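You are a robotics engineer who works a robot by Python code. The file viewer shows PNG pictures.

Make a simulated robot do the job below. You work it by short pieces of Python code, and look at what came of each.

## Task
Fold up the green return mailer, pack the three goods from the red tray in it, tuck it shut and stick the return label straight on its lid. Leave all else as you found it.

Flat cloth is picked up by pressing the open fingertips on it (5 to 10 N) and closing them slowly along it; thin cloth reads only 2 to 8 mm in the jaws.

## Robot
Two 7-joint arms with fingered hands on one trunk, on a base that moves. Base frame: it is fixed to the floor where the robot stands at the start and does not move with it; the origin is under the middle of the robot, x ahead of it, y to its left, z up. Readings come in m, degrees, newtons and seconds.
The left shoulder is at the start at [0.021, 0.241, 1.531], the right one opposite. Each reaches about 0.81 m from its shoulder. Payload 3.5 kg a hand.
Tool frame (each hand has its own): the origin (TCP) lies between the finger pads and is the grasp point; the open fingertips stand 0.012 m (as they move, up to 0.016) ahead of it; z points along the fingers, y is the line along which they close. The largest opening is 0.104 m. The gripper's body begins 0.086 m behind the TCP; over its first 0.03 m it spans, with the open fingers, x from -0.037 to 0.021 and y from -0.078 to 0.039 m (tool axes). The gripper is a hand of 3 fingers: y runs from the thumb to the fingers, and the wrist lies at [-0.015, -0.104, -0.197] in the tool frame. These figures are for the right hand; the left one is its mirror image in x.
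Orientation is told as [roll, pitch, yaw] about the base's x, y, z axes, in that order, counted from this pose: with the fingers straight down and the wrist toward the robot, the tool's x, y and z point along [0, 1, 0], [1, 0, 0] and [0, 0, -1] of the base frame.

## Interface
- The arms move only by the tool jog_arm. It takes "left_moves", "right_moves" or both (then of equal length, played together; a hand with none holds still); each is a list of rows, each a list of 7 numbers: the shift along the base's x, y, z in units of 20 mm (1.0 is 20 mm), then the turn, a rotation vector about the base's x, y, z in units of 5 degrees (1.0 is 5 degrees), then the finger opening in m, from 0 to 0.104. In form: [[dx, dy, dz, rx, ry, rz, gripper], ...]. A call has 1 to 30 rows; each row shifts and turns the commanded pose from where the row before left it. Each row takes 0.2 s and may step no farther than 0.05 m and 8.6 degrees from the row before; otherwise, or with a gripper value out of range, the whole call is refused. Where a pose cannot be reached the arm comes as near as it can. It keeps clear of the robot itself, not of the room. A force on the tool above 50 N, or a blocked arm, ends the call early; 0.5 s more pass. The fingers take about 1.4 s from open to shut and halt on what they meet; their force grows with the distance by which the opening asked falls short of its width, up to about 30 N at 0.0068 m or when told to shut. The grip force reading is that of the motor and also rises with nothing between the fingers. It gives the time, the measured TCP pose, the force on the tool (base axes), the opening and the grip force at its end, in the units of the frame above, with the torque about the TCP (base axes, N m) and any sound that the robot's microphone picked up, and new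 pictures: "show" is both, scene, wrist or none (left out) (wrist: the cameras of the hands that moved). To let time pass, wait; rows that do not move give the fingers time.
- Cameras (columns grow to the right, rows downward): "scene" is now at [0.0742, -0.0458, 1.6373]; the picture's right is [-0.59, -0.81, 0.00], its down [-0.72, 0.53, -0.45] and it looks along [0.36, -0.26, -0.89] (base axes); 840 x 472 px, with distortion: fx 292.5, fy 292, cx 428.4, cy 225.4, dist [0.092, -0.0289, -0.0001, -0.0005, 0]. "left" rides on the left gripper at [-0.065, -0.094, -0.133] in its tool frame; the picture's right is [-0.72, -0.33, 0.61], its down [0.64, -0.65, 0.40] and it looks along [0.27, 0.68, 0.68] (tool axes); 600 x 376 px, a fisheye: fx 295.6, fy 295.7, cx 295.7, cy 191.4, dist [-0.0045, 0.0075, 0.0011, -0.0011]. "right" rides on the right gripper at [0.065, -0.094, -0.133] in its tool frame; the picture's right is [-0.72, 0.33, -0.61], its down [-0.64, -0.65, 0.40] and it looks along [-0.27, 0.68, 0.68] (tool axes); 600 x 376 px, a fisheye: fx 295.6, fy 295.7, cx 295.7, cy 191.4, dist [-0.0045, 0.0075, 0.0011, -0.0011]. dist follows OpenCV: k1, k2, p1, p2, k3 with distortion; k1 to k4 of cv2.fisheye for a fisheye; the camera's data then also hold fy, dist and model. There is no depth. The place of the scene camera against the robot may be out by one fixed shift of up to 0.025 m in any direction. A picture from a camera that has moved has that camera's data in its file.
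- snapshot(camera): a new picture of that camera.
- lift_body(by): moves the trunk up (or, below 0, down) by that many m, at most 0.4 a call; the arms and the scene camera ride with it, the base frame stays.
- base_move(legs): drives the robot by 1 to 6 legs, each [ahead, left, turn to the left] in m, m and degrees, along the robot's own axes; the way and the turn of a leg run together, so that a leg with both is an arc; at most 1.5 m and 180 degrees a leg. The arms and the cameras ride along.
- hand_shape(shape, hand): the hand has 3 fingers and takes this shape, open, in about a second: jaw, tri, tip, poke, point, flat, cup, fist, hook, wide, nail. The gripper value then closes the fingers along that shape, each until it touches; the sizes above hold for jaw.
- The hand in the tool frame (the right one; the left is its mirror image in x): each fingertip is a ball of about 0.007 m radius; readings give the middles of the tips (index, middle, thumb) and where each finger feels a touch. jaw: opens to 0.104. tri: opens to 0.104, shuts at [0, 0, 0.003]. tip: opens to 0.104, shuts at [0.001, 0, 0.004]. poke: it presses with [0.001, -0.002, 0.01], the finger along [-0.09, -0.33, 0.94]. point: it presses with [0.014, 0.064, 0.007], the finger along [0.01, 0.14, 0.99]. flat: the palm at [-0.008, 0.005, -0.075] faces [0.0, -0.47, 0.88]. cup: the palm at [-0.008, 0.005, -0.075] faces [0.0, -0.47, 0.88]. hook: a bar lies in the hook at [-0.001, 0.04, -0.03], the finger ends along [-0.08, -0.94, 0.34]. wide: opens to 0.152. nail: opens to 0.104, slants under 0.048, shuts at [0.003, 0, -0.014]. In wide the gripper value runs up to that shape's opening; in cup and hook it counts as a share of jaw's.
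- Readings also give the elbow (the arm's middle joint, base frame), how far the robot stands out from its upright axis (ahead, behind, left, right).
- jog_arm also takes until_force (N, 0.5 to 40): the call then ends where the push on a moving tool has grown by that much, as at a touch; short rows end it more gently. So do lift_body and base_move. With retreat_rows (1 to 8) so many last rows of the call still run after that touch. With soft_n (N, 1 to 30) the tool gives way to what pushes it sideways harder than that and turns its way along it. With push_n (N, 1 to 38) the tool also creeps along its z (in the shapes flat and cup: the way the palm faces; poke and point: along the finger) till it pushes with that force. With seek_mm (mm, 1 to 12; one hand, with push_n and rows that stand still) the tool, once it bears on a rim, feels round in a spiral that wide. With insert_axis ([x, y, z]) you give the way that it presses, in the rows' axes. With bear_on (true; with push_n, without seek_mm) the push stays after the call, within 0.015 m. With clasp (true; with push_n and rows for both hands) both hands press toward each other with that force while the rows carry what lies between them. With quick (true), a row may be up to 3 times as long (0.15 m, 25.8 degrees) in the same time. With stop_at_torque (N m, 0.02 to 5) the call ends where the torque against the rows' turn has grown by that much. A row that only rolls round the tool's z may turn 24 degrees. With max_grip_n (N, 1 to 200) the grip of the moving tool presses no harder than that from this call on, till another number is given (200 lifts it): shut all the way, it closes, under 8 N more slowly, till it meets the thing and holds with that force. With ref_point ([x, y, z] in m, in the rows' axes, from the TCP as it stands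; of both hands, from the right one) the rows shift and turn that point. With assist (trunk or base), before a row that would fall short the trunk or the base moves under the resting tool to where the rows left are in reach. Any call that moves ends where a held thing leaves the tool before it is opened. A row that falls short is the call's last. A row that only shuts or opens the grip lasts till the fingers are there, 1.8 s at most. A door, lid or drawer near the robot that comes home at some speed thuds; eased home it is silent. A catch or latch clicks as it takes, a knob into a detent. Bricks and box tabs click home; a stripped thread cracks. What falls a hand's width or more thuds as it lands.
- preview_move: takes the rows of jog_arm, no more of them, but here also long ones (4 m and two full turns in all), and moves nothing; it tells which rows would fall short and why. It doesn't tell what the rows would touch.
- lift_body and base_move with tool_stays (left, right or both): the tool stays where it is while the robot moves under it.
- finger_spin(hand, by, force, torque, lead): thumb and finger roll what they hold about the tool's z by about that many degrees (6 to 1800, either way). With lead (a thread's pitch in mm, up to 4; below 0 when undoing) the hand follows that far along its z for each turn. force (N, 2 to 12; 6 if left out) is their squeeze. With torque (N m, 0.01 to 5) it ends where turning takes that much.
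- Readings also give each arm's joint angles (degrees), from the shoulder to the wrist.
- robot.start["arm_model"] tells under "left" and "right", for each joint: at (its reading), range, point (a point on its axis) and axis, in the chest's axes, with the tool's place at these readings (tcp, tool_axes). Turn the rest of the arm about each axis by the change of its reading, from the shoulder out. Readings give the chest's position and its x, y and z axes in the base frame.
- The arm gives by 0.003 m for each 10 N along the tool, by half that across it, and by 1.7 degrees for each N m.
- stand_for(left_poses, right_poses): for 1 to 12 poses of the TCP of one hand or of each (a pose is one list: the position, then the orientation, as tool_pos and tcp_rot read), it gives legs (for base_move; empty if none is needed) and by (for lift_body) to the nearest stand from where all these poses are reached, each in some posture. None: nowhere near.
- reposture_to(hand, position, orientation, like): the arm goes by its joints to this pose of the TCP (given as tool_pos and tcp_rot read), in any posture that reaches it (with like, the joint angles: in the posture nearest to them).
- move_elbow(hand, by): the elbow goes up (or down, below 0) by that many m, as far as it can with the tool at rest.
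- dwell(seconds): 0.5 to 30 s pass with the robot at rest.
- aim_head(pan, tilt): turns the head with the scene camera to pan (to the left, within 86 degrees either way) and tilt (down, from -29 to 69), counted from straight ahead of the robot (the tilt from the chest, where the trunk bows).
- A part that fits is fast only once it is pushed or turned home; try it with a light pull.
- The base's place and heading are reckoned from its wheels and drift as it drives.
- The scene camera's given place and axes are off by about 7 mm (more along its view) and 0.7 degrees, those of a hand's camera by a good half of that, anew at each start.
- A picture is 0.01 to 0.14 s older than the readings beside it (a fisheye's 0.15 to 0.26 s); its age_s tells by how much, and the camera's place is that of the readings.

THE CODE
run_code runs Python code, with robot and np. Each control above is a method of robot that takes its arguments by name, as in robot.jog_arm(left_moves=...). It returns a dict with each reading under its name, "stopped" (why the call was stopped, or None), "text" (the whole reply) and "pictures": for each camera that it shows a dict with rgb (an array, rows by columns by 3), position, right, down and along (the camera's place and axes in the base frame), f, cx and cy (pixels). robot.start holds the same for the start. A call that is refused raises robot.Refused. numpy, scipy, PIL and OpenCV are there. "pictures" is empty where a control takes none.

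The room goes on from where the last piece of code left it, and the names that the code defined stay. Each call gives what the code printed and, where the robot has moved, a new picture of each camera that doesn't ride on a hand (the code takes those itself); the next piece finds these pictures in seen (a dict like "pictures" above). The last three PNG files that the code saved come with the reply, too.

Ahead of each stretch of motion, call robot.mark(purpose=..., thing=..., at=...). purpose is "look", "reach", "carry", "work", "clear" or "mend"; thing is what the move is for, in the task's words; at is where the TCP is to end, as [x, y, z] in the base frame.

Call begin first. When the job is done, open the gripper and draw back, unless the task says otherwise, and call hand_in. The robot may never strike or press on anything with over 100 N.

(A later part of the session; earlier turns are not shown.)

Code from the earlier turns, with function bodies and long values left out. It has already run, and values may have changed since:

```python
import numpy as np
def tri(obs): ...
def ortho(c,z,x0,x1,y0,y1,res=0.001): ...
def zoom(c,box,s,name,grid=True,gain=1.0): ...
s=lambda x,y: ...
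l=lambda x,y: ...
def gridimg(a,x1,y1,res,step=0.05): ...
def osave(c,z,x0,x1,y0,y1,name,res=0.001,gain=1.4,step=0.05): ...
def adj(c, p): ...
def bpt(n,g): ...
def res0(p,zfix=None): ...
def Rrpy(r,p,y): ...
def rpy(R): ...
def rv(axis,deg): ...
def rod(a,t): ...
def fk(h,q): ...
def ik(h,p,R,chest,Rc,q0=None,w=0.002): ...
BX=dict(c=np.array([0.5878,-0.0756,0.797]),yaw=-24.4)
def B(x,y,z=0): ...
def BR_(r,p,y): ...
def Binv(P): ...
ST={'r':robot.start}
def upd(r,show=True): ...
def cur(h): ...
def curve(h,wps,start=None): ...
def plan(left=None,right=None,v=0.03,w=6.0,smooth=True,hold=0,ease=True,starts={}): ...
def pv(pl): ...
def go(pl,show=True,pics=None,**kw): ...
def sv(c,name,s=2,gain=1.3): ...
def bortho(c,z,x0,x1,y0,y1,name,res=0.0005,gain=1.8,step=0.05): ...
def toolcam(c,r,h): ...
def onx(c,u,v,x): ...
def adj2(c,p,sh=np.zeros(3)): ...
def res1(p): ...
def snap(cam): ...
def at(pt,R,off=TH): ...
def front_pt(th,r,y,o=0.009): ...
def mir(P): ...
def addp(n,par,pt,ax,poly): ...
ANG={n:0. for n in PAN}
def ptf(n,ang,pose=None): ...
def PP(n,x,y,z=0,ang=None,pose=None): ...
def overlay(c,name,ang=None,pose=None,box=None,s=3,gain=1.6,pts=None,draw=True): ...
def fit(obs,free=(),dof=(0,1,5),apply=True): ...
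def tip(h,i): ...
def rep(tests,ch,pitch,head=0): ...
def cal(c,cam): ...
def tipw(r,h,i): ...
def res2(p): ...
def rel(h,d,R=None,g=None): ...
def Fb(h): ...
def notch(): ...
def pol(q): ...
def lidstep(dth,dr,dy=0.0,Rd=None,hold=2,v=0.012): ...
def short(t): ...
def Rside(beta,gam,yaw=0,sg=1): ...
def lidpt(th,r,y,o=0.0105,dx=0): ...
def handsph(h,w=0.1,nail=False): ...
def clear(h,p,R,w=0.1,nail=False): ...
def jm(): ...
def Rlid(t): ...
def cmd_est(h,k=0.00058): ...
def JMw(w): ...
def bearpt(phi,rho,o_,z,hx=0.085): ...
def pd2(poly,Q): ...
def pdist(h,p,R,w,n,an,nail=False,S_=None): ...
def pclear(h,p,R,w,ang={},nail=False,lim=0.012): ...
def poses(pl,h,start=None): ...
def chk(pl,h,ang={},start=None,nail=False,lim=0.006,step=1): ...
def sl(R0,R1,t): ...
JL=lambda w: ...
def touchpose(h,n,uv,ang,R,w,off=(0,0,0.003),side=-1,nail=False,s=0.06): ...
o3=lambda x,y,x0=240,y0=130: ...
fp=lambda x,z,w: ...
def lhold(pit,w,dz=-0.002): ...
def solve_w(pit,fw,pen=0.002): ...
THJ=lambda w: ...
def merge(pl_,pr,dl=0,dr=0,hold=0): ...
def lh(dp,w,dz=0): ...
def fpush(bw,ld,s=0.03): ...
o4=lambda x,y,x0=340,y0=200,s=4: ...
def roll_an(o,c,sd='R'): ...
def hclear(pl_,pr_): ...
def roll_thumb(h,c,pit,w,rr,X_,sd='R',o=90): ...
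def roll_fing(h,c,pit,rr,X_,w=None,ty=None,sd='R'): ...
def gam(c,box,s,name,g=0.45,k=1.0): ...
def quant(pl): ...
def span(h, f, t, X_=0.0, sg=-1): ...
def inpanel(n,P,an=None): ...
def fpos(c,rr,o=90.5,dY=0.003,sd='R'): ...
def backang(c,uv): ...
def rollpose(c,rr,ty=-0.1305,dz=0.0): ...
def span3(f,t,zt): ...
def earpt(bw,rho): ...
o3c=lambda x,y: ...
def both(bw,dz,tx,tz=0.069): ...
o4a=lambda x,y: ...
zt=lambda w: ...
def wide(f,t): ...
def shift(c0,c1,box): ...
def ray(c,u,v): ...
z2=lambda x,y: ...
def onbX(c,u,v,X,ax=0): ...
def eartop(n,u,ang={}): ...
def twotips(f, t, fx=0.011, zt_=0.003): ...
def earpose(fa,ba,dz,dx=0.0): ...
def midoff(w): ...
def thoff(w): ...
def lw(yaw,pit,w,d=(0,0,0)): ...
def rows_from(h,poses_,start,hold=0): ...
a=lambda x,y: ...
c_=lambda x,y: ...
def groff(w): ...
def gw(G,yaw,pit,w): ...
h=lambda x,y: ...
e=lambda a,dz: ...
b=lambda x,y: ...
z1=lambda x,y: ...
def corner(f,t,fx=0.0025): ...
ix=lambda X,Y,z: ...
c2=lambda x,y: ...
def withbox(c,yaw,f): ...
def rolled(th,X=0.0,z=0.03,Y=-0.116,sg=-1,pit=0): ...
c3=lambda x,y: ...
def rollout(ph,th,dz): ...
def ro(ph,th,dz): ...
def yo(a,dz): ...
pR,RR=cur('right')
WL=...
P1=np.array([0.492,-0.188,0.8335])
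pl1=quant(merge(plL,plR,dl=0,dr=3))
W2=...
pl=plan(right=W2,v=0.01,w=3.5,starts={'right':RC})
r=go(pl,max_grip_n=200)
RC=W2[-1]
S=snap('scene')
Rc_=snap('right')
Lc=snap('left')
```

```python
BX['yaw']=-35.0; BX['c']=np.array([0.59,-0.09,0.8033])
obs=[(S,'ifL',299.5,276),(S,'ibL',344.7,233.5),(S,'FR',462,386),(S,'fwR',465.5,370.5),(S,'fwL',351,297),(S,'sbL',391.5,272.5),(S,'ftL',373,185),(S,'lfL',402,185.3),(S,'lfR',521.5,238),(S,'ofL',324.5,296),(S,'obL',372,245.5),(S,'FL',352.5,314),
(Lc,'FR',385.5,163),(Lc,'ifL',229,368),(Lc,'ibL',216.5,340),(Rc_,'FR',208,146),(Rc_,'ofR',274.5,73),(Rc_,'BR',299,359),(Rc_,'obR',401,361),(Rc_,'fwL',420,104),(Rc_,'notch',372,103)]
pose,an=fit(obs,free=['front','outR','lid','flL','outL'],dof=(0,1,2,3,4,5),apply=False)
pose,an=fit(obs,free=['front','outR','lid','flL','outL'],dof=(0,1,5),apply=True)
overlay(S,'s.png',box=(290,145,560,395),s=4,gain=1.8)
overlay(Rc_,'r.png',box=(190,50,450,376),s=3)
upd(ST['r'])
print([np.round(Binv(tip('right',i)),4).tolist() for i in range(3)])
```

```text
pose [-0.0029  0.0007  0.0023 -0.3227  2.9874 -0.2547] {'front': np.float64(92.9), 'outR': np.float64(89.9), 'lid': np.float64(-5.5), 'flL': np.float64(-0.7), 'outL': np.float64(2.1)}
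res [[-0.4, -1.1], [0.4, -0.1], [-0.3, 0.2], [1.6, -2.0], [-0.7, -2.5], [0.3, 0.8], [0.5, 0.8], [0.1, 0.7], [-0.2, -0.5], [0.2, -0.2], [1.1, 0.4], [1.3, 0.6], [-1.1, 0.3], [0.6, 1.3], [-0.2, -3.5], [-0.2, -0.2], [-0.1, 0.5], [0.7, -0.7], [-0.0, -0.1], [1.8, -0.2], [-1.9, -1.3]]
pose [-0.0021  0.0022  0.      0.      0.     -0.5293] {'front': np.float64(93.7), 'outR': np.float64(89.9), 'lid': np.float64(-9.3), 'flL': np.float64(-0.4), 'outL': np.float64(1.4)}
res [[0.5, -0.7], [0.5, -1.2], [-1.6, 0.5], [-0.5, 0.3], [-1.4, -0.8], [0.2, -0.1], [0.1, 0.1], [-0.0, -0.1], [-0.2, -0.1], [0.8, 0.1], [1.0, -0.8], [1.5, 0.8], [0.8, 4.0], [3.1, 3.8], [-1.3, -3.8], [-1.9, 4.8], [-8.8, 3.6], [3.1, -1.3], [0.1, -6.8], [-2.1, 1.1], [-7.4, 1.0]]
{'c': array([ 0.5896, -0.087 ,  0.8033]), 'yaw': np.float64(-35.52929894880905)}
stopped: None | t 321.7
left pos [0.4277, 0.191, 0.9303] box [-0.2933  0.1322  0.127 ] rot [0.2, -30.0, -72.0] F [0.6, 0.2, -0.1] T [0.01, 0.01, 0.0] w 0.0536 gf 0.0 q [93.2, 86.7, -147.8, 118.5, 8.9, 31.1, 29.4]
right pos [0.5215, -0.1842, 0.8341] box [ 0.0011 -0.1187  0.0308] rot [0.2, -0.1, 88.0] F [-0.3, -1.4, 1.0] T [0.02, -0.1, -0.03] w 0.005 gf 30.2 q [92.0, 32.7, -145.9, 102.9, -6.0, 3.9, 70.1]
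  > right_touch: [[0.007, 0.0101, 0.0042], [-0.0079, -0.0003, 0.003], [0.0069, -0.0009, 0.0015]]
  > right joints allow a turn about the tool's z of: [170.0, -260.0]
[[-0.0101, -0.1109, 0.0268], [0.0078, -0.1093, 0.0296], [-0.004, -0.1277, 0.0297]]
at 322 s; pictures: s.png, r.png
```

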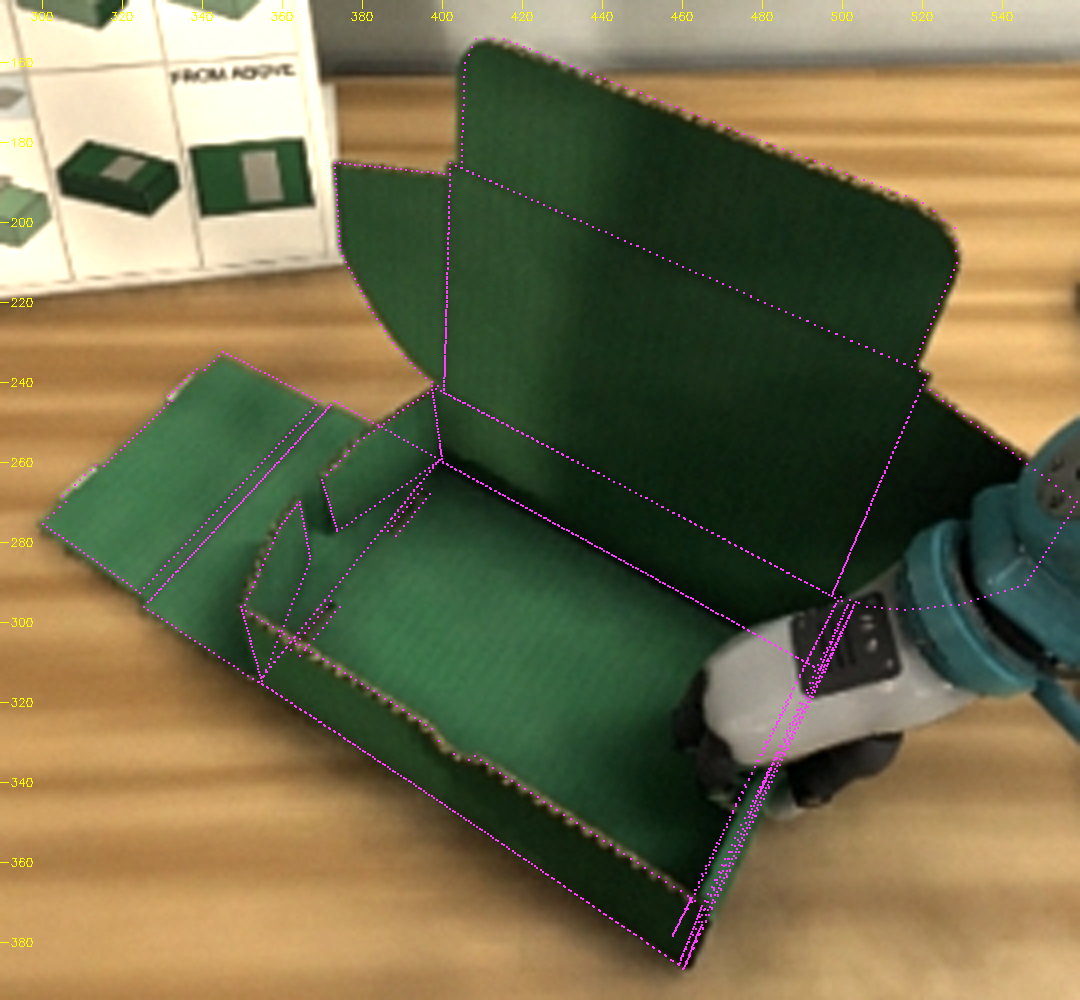

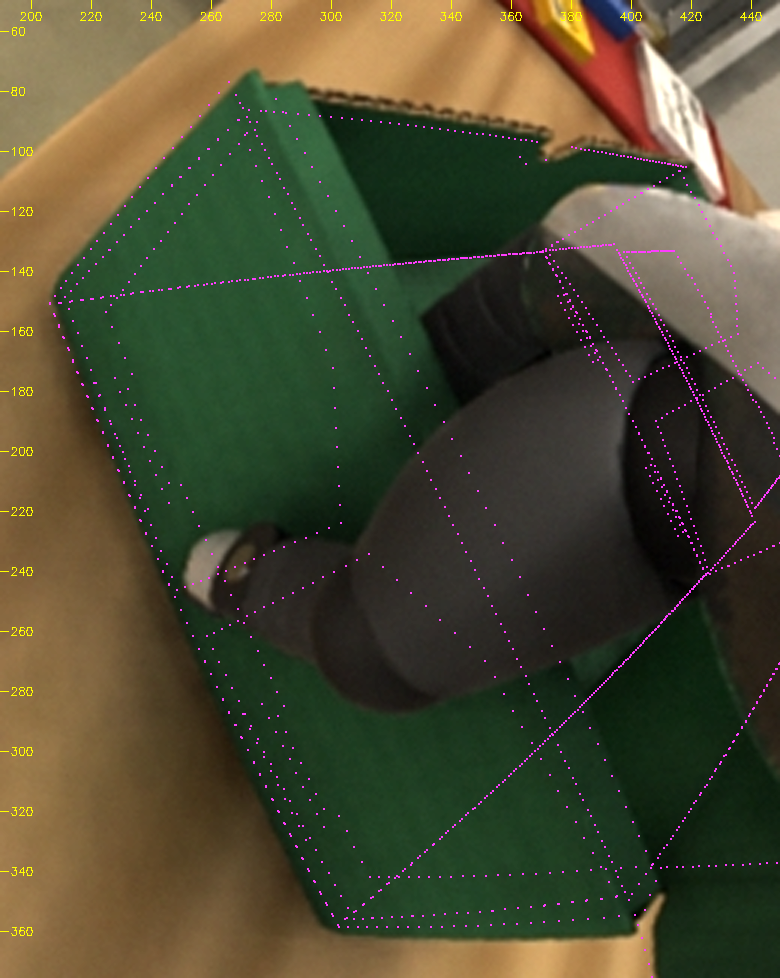

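```python
BX['c']=np.array([0.5882,-0.0878,0.8033]); BX['yaw']=-35.3; ANG.update(front=92.9,lid=-5.5,outL=0.0,flL=0.0)
def rpose(th,pit,tw,z,X=0.001,Y=-0.1176):
    P,R=rolled(th,X,z,Y,-1,pit); return (P,rv([0,0,1],tw)@R,0.0)
print(np.round(Binv(RC[0]),4))
W3=[rpose(2,0,30,0.020),rpose(12,-4,14,0.0155),rpose(24,-8,3,0.013)]
pl=plan(right=W3,v=0.003,w=3.5,starts={'right':RC},hold=2); pv(pl)
for p_,R_,g_ in W3: print(pclear('right',p_,R_,0.008,lim=0.004))
robot.mark(purpose='work',thing='green return mailer (press the right inner wall home)',at=[float(x) for x in W3[-1][0]])
r=go(pl,max_grip_n=8); RC=W3[-1]
print(r['right_fingertips'],Fb('right'))
S=snap('scene'); Rc_=snap('right')
gam(Rc_,(0,0,600,376),2,'r.png',0.6); zoom(S,(290,145,560,395),4,'s.png',gain=1.8)
```

```text
[ 0.0027 -0.1184  0.0297]
17 rows: every row is in reach
right fingertips at the last pose, as now bent (base frame): [[0.525, -0.17, 0.813], [0.532, -0.185, 0.821], [0.511, -0.183, 0.811]]
{'feR': (0.001, 50), 'beR': (-0.0024, 40), 'outR': (-0.0049, 40), 'inR': (-0.007, 50), 'flR': (-0.0088, 1), 'table': 0.012}
{'feR': (0.0034, 40), 'beR': (-0.0014, 40), 'outR': (-0.0041, 40), 'inR': (-0.0057, 50), 'table': 0.007}
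{'base': (0.0022, 50), 'feR': (0.0027, 40), 'beR': (-0.0008, 40), 'outR': (-0.0039, 40), 'topR': (-0.0025, 18), 'inR': (-0.0043, 50), 'table': 0.004}
stopped: None | t 325.2
left pos [0.4274, 0.1911, 0.9304] box [-0.2924  0.1347  0.1271] rot [0.2, -30.0, -72.0] F [-0.1, 0.6, -0.3] T [-0.03, 0.02, 0.0] w 0.0536 gf 0.0 q [93.1, 86.6, -147.8, 118.5, 9.1, 31.1, 29.1]
right pos [0.5205, -0.1824, 0.8194] box [-0.0006 -0.1163  0.0161] rot [-24.1, -7.3, 61.4] F [-1.4, -0.1, 6.6] T [-0.06, -0.03, 0.12] w 0.0084 gf 7.8 q [61.1, 45.2, -123.3, 117.1, -26.5, -48.6, 67.5]
  > left_mean force: [0.13, -0.13, 0.12]
  > right_mean force: [-0.74, -0.34, 7.32]
  > right_touch: [[0.0052, 0.0041, 0.0035], [-0.0116, 0.0062, 0.0043], [0.0024, -0.0051, 0.0029]]
  > right joints allow a turn about the tool's z of: [160.0, -50.0]
[[0.0058, 0.01, 0.0028], [-0.0124, 0.012, 0.0042], [0.001, -0.01, 0.0035]] [-0.4075 -0.7051  7.32  ]
at 325 s; pictures: scene, r.png, s.png
```

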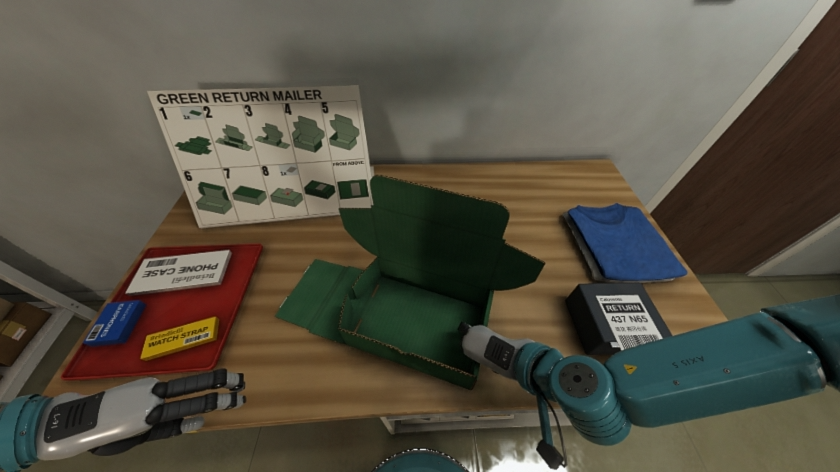

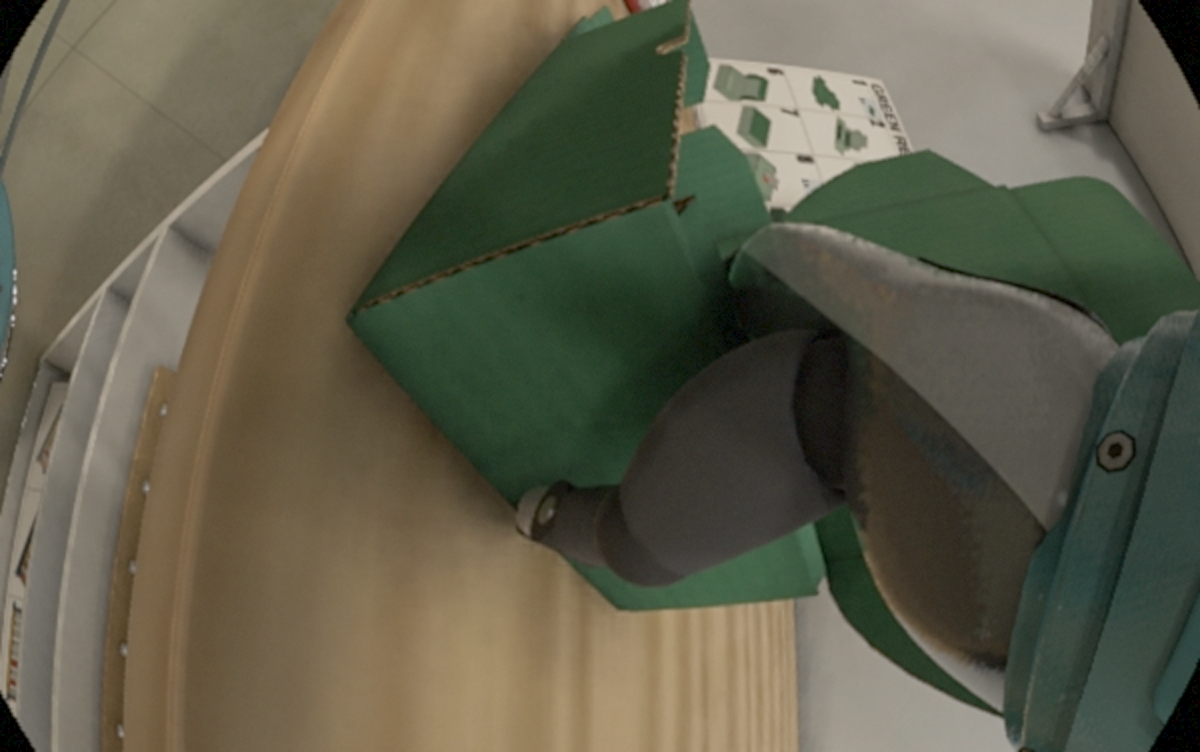

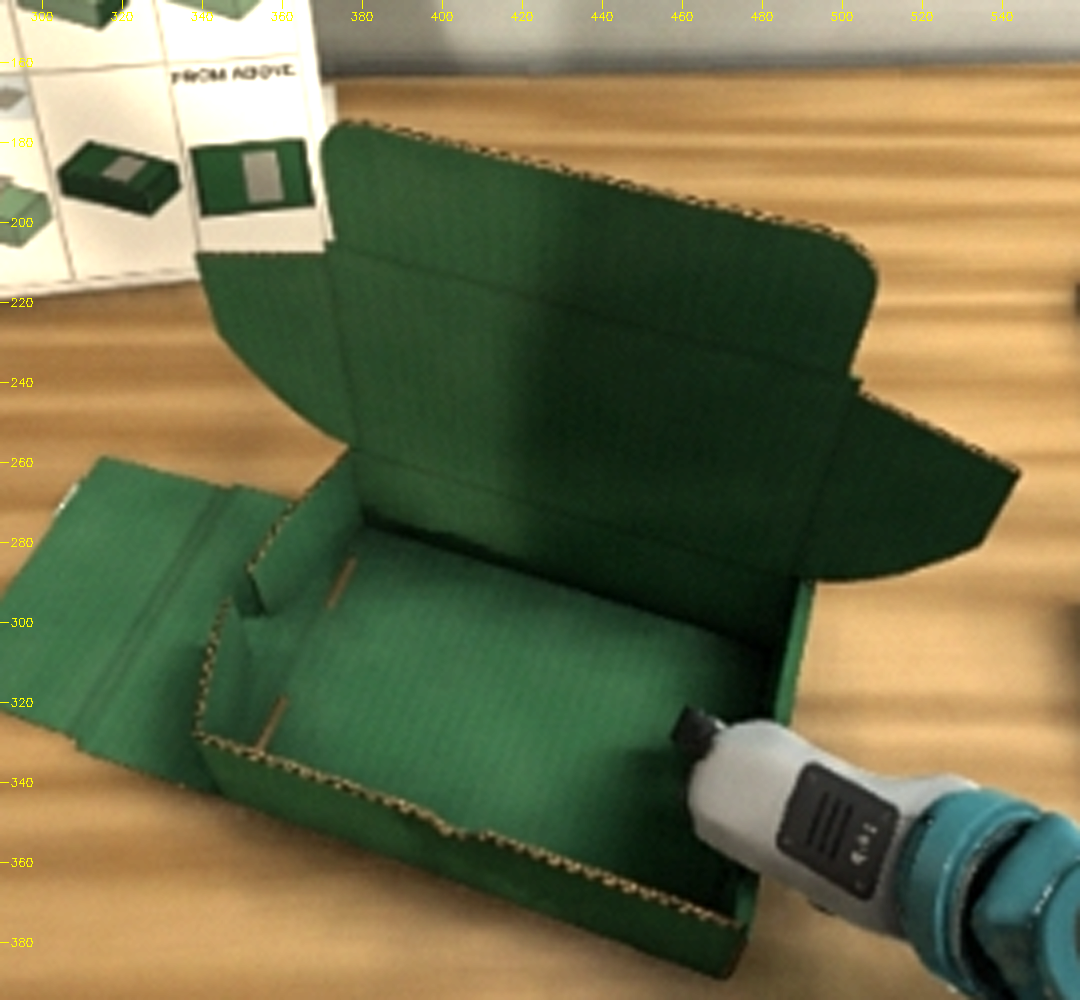

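```python
BX['yaw']=-20.0; BX['c']=np.array([0.56,-0.075,0.8033])
obs=[(S,'ibL',315.5,258.7),(S,'FR',471.5,389),(S,'fwR',475,375.5),(S,'fwL',339,328),(S,'sbL',375.3,290.3),(S,'sfL',357.7,325.5),(S,'ftL',338.3,208),(S,'ftR',544.5,262.5),(S,'lfR',504.5,239.5),(S,'ofL',308.5,331),(S,'obL',348.5,266),(S,'FL',343.5,342),
(Rc_,'FR',174,160),(Rc_,'fwR',334,99),(Rc_,'BR',310,305),(Rc_,'obR',409,297.5),(Rc_,'notch',329,25)]
pose,an=fit(obs,free=['front','outR','lid','flL','outL','flR'],dof=(0,1,2,3,4,5),apply=False)
pose,an=fit(obs,free=['front','outR','lid','flL','flR'],dof=(0,1,5),apply=True)
overlay(Rc_,'r.png',box=(160,0,450,320),s=4)
upd(ST['r'])
print([np.round(Binv(tip('right',i)),4).tolist() for i in range(3)])
p,R=cur('right'); print(np.round(rv([0,0,1],-BX['yaw'])@R,3))
for x in (-0.06,-0.05,-0.04,-0.03,-0.02): print(x,np.round(R.T@(B(x,-0.1135,0.0805)-p),4))
```

```text
pose [ 0.0071  0.0034  0.0007  0.1586  0.2143 -1.9213] {'front': np.float64(89.5), 'outR': np.float64(89.4), 'lid': np.float64(-2.7), 'flL': np.float64(-0.2), 'outL': np.float64(-0.2), 'flR': np.float64(-0.7)}
res [[0.1, -0.1], [-0.6, 0.2], [0.3, 2.0], [-1.1, 0.9], [0.2, -0.6], [-0.0, 0.2], [0.6, 0.4], [0.5, 0.0], [0.7, 0.1], [0.5, 0.5], [0.5, -0.8], [1.9, 1.6], [1.9, -0.8], [0.2, 0.4], [0.3, -1.0], [-0.4, 0.0], [-1.2, 0.4]]
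pose [ 0.0073  0.0036  0.      0.      0.     -1.9836] {'front': np.float64(89.9), 'outR': np.float64(89.1), 'lid': np.float64(-3.0), 'flL': np.float64(-0.6), 'flR': np.float64(-0.6)}
res [[0.2, -0.2], [-0.9, 0.2], [-0.0, 1.7], [-1.0, 0.8], [0.2, -0.6], [0.0, 0.2], [0.5, 0.4], [0.1, 0.0], [0.2, 0.0], [0.7, 0.5], [0.6, -0.9], [2.0, 1.6], [1.3, -0.9], [-1.1, 0.9], [0.3, -1.2], [-0.5, 0.0], [-2.2, 1.2]]
{'c': array([ 0.5681, -0.0741,  0.8033]), 'yaw': np.float64(-21.983585981776532)}
stopped: None | t 325.2
left pos [0.4274, 0.1911, 0.9304] box [-0.2297  0.1933  0.1271] rot [0.2, -30.0, -72.0] F [-0.1, 0.6, -0.3] T [-0.03, 0.02, 0.0] w 0.0536 gf 0.0 q [93.1, 86.6, -147.8, 118.5, 9.1, 31.1, 29.1]
right pos [0.5205, -0.1824, 0.8194] box [-0.0036 -0.1182  0.0161] rot [-24.1, -7.3, 61.4] F [-1.4, -0.1, 6.6] T [-0.06, -0.03, 0.12] w 0.0084 gf 7.8 q [61.1, 45.2, -123.3, 117.1, -26.5, -48.6, 67.5]
  > left_mean force: [0.13, -0.13, 0.12]
  > right_mean force: [-0.74, -0.34, 7.32]
  > right_touch: [[0.0052, 0.0041, 0.0035], [-0.0116, 0.0062, 0.0043], [0.0024, -0.0051, 0.0029]]
  > right joints allow a turn about the tool's z of: [160.0, -50.0]
[[-0.0065, -0.1073, 0.0125], [0.0107, -0.1081, 0.0188], [-0.0042, -0.1277, 0.0113]]
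[[-0.901  0.114  0.419]
 [ 0.157  0.985  0.068]
 [-0.405  0.127 -0.905]]
-0.06 [ 0.0255  0.0064 -0.0816]
-0.05 [ 0.0165  0.0075 -0.0774]
-0.04 [ 0.0074  0.0087 -0.0732]
-0.03 [-0.0016  0.0098 -0.069 ]
-0.02 [-0.0106  0.011  -0.0649]
at 325 s; pictures: r.png
```

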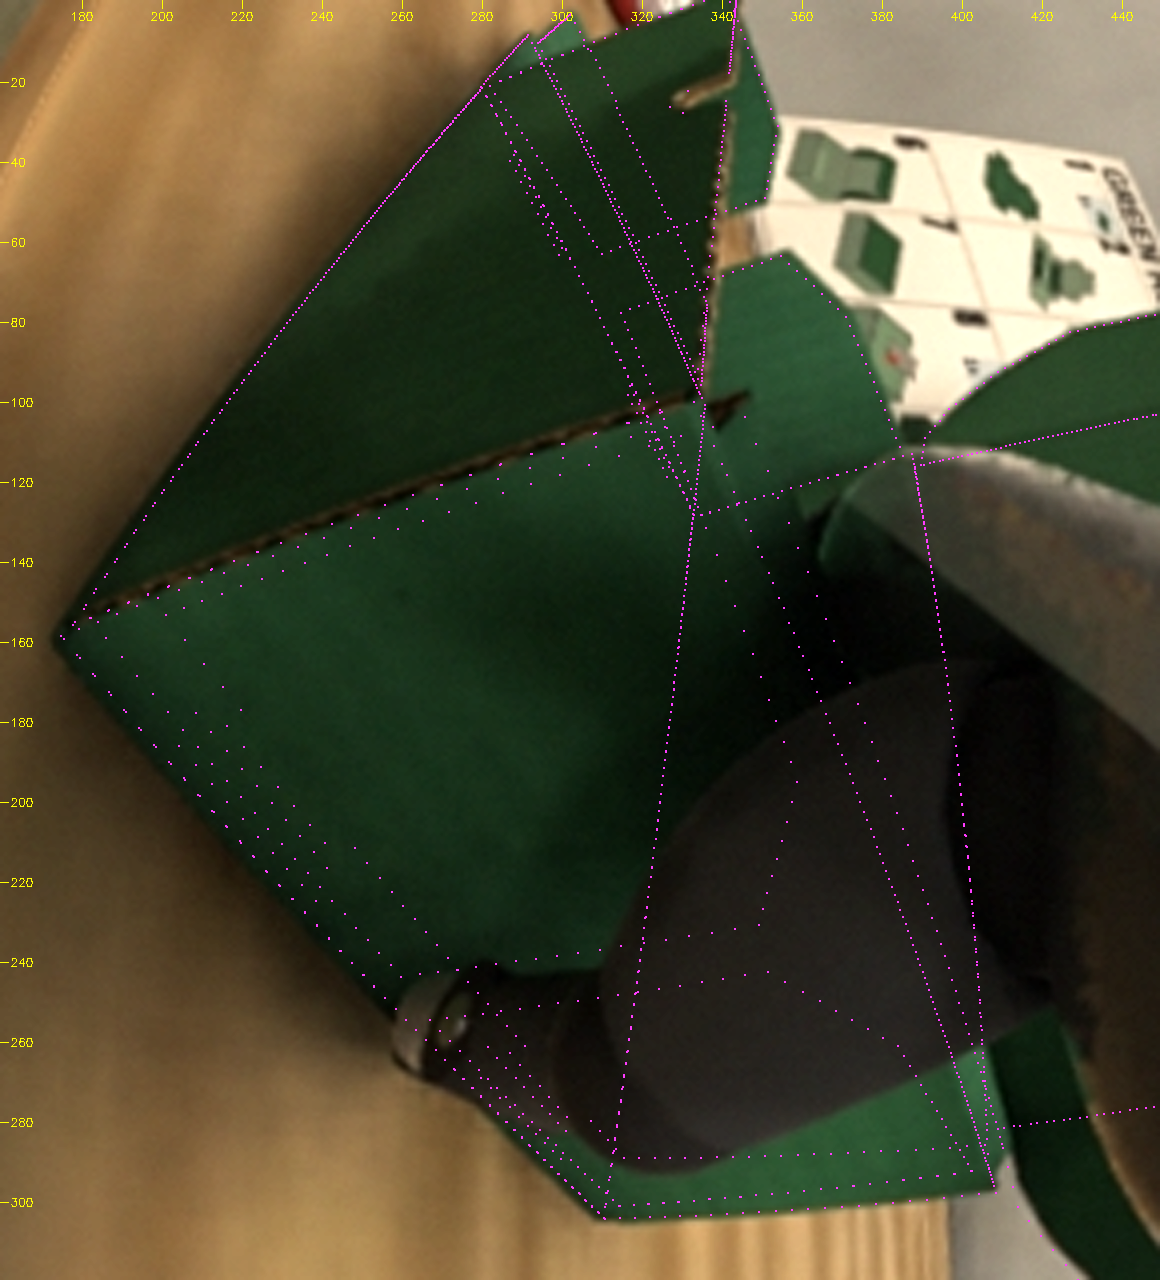

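```python
print(np.round(Binv(RC[0]),4))
W3=[rpose(31,-8,-4,0.013,X=-0.003,Y=-0.1185),rpose(37,-8,-2,0.010,X=-0.002,Y=-0.1185),rpose(38,-8,-2,0.0,X=-0.002,Y=-0.1185)]
pl=plan(right=W3,v=0.002,w=2.5,starts={'right':RC},hold=2); pv(pl)
for p_,R_,g_ in W3: print(pclear('right',p_+[0,0,0.01],R_,0.008,lim=0.002))
robot.mark(purpose='work',thing='green return mailer (press the right inner wall home)',at=[float(x) for x in B(-0.002,-0.1185,0.02)])
r=go(pl,until_force=28); RC=W3[-1]
print(r['right_fingertips'],Fb('right'))
S=snap('scene'); Rc_=snap('right')
zoom(Rc_,(160,0,450,320),4,'r.png',gain=1.8)
```

```text
[-0.0023 -0.1198  0.013 ]
15 rows: every row is in reach
right fingertips at the last pose, as now bent (base frame): [[0.523, -0.171, 0.799], [0.537, -0.175, 0.809], [0.52, -0.192, 0.8]]
{'feR': (0.0007, 40), 'outR': (-0.0031, 40), 'inR': (-0.0046, 60)}
{'feR': (0.0016, 40), 'beR': (0.0016, 40), 'outR': (-0.0031, 40), 'topR': (-0.0062, 17), 'inR': (-0.0043, 50), 'table': 0.011}
{'base': (-0.0018, 50), 'front': (-0.0, 16), 'feR': (-0.0066, 17), 'beR': (0.0017, 40), 'outR': (-0.0079, 16), 'topR': (-0.013, 17), 'inR': (-0.0145, 17), 'table': 0.0}
stopped: stopped in row 14 (right hand): the force on the tool changed by as much as was asked; the commanded pose now lies on the row's line, as far along as the tool got | t 328.5
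left pos [0.4275, 0.1911, 0.9306] box [-0.2297  0.1933  0.1273] rot [0.2, -30.0, -72.0] F [0.5, 0.5, -0.3] T [0.02, 0.02, 0.02] w 0.0536 gf 0.2 q [93.3, 86.8, -147.8, 118.6, 8.8, 31.0, 29.5]
right pos [0.522, -0.177, 0.8187] box [-0.0042 -0.1127  0.0154] rot [-34.4, -6.6, 70.2] F [0.8, 0.2, 4.9] T [0.02, 0.42, 0.01] w 0.007 gf 7.8 q [56.4, 44.9, -121.3, 115.6, -35.2, -49.5, 59.1]
  > right_touch: [[0.0067, 0.0033, 0.003], [-0.0114, 0.0068, 0.004], [0.0006, -0.0054, 0.0033]]
  > right joints allow a turn about the tool's z of: [190.0, -240.0]
  > heard: click, click
  > stopped in row 14 (right hand): the force on the tool changed by as much as was asked; the commanded pose now lies on the row's line, as far along as the tool got
[[0.0057, 0.0095, 0.0042], [-0.0111, 0.0128, 0.0038], [0.0003, -0.0106, 0.0025]] [0.667  0.4849 4.9   ]
at 328 s; pictures: scene, r.png
```

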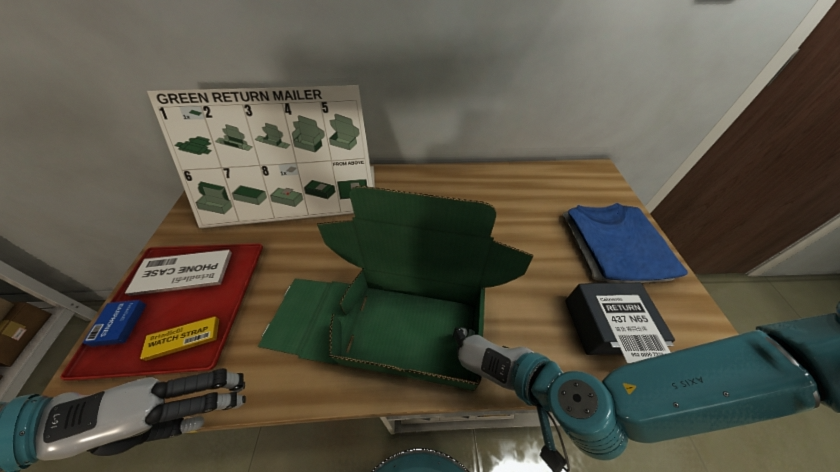

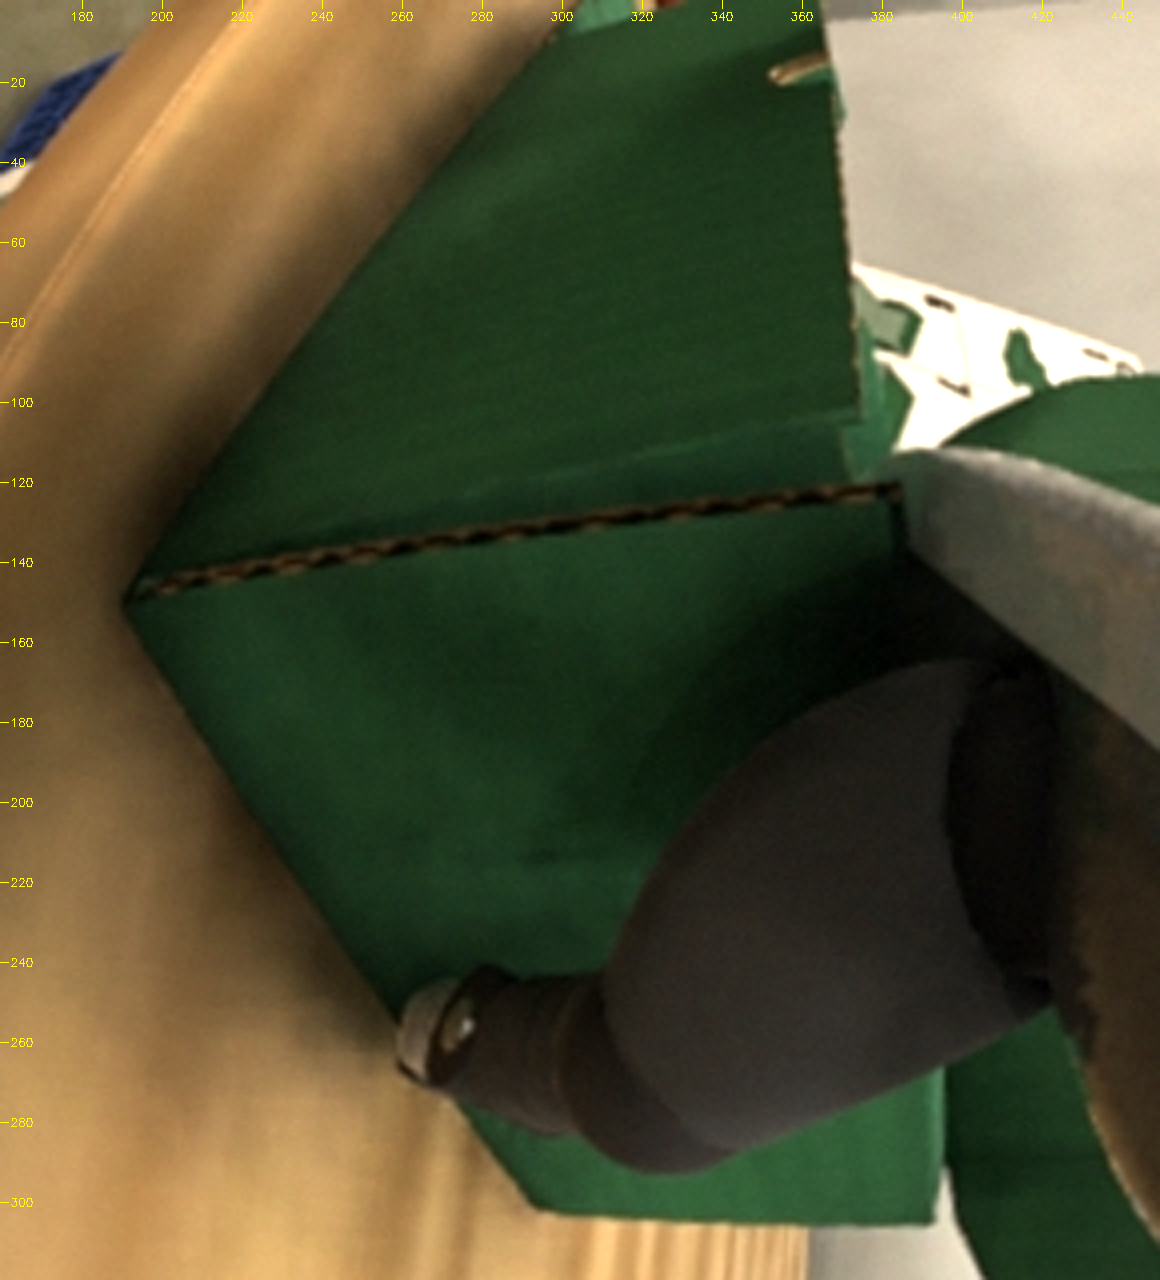

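```python
zoom(S,(250,175,545,400),4,'s.png',gain=1.8)
Lc=snap('left'); gam(Lc,(0,0,600,376),2,'l.png',0.7)
```

```text
at 328 s; pictures: s.png, l.png
```

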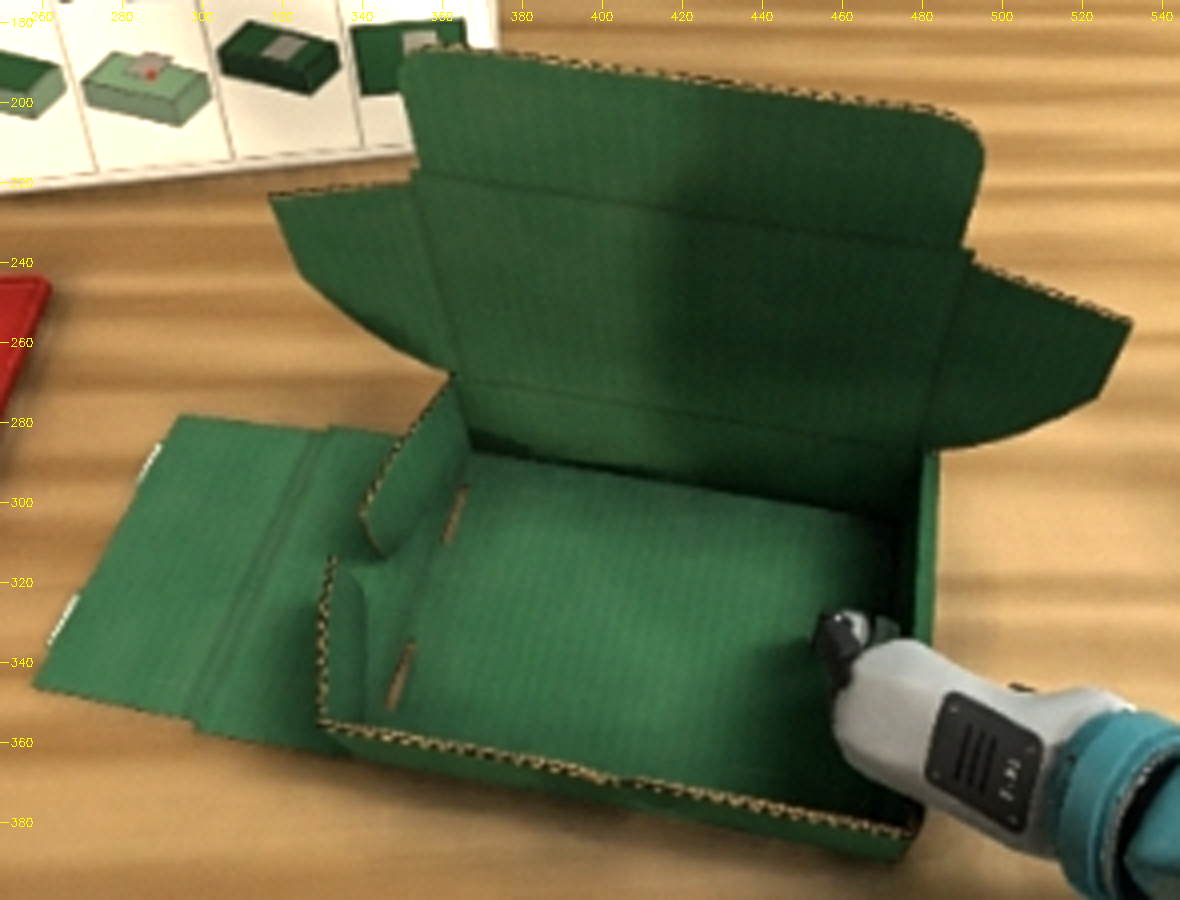

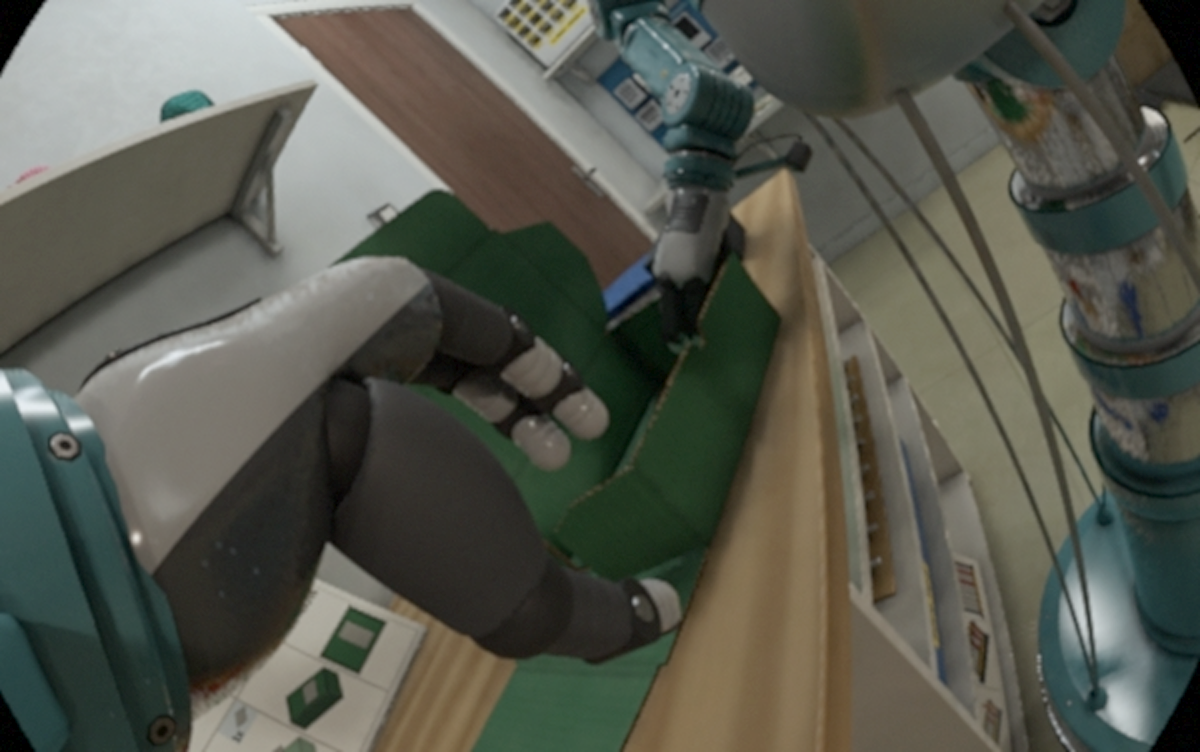

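```python
BX['yaw']=-10.0; BX['c']=np.array([0.545,-0.065,0.8033]); ANG.update(topR=90,inR=90,outR=90)
obs=[(S,'ibL',294.3,278.3),(S,'ifL',257.7,346),(S,'FR',473,389.5),(S,'fwR',476.5,383),(S,'fwL',329.5,355.5),(S,'sbL',363.3,303),(S,'sfL',349.7,343.5),(S,'ftL',316.8,223),(S,'ftR',532.3,254.8),(S,'lfR',492.5,237.3),(S,'lfL',352.5,217),(S,'ofL',297.5,357),(S,'obL',331.5,281),(S,'bwL',363,268),(S,'efL',332.3,314),(S,'ebL',340.3,303),(S,'eb0L',344.5,313.5),
(Rc_,'FR',190.5,150),(Rc_,'fwR',374,104.5),(Rc_,'BR',294,302),(Rc_,'obR',393,305),(Rc_,'ofR',384,121),(Rc_,'notch',352,18.5),(Lc,'FR',390,159),(Lc,'fwR',366,127),(Lc,'fwL',315,234),(Lc,'ofL',333,332)]
pose,an=fit(obs,free=['front','back','outR','lid','flL','flR','feL','beL'],dof=(0,1,2,3,4,5),apply=False)
pose,an=fit(obs,free=['front','back','outR','lid','flL','flR','feL','beL'],dof=(0,1,5),apply=True)
overlay(S,'s.png',box=(250,175,545,400),s=4,gain=1.8)
upd(ST['r'])
print([np.round(Binv(tip('right',i)),4).tolist() for i in range(3)])
print(eartop('feL',0.048,{'feL':90}),eartop('beL',0.048,{'beL':90}))
```

```text
pose [ 0.0069  0.0039 -0.0003  0.1103 -0.5779 -3.7149] {'front': np.float64(85.5), 'back': np.float64(89.3), 'outR': np.float64(89.8), 'lid': np.float64(-1.3), 'flL': np.float64(-0.7), 'flR': np.float64(-1.3), 'feL': np.float64(68.8), 'beL': np.float64(70.4)}
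res [[0.8, 0.2], [0.4, 0.4], [0.4, 1.2], [1.4, 1.2], [-0.1, 0.2], [0.6, 0.1], [0.3, 0.1], [1.0, 0.5], [0.5, -0.0], [0.5, 0.0], [0.7, 0.3], [0.8, 0.7], [0.9, -0.0], [-0.6, 0.1], [0.1, 0.9], [-0.8, -0.7], [0.8, 0.9], [2.6, -1.8], [0.4, -0.2], [1.6, -2.0], [0.1, -2.0], [-3.7, 1.0], [-0.3, 3.5], [0.0, 0.5], [-0.9, -0.8], [-0.1, -0.8], [-1.0, 1.2]]
pose [ 0.007   0.0037  0.      0.      0.     -3.6724] {'front': np.float64(84.7), 'back': np.float64(89.7), 'outR': np.float64(90.8), 'lid': np.float64(-1.0), 'flL': np.float64(-1.0), 'flR': np.float64(-0.9), 'feL': np.float64(68.9), 'beL': np.float64(70.1)}
res [[1.0, 0.5], [0.4, 0.5], [0.7, 1.0], [1.6, 1.1], [-0.2, 0.3], [0.7, 0.2], [0.4, 0.1], [1.2, 0.5], [0.3, -0.0], [0.3, -0.1], [0.7, 0.4], [0.8, 0.7], [1.0, 0.2], [-0.5, 0.1], [0.1, 0.8], [-0.8, -0.8], [0.8, 1.0], [4.9, -1.6], [4.3, -0.6], [1.3, -1.8], [-0.2, -3.1], [0.3, 0.9], [1.2, 3.1], [-0.5, -0.1], [-1.3, -1.5], [-0.4, -1.5], [-1.3, 0.7]]
{'c': array([ 0.5525, -0.0626,  0.8033]), 'yaw': np.float64(-13.672390221109893)}
stopped: stopped in row 14 (right hand): the force on the tool changed by as much as was asked; the commanded pose now lies on the row's line, as far along as the tool got | t 328.5
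left pos [0.4275, 0.1911, 0.9306] box [-0.1814  0.217   0.1273] rot [0.2, -30.0, -72.0] F [0.5, 0.5, -0.3] T [0.02, 0.02, 0.02] w 0.0536 gf 0.2 q [93.3, 86.8, -147.8, 118.6, 8.8, 31.0, 29.5]
right pos [0.522, -0.177, 0.8187] box [-0.0026 -0.1184  0.0154] rot [-34.4, -6.6, 70.2] F [0.8, 0.2, 4.9] T [0.02, 0.42, 0.01] w 0.007 gf 7.8 q [56.4, 44.9, -121.3, 115.6, -35.2, -49.5, 59.1]
  > right_touch: [[0.0067, 0.0033, 0.003], [-0.0114, 0.0068, 0.004], [0.0006, -0.0054, 0.0033]]
  > right joints allow a turn about the tool's z of: [190.0, -240.0]
  > heard: click, click
  > stopped in row 14 (right hand): the force on the tool changed by as much as was asked; the commanded pose now lies on the row's line, as far along as the tool got
[[-0.0038, -0.108, 0.0099], [0.01, -0.1073, 0.02], [-0.0025, -0.1287, 0.012]]
[-0.0372  0.1202  0.0746] [0.0309 0.1203 0.0708]
at 328 s; pictures: s.png
```

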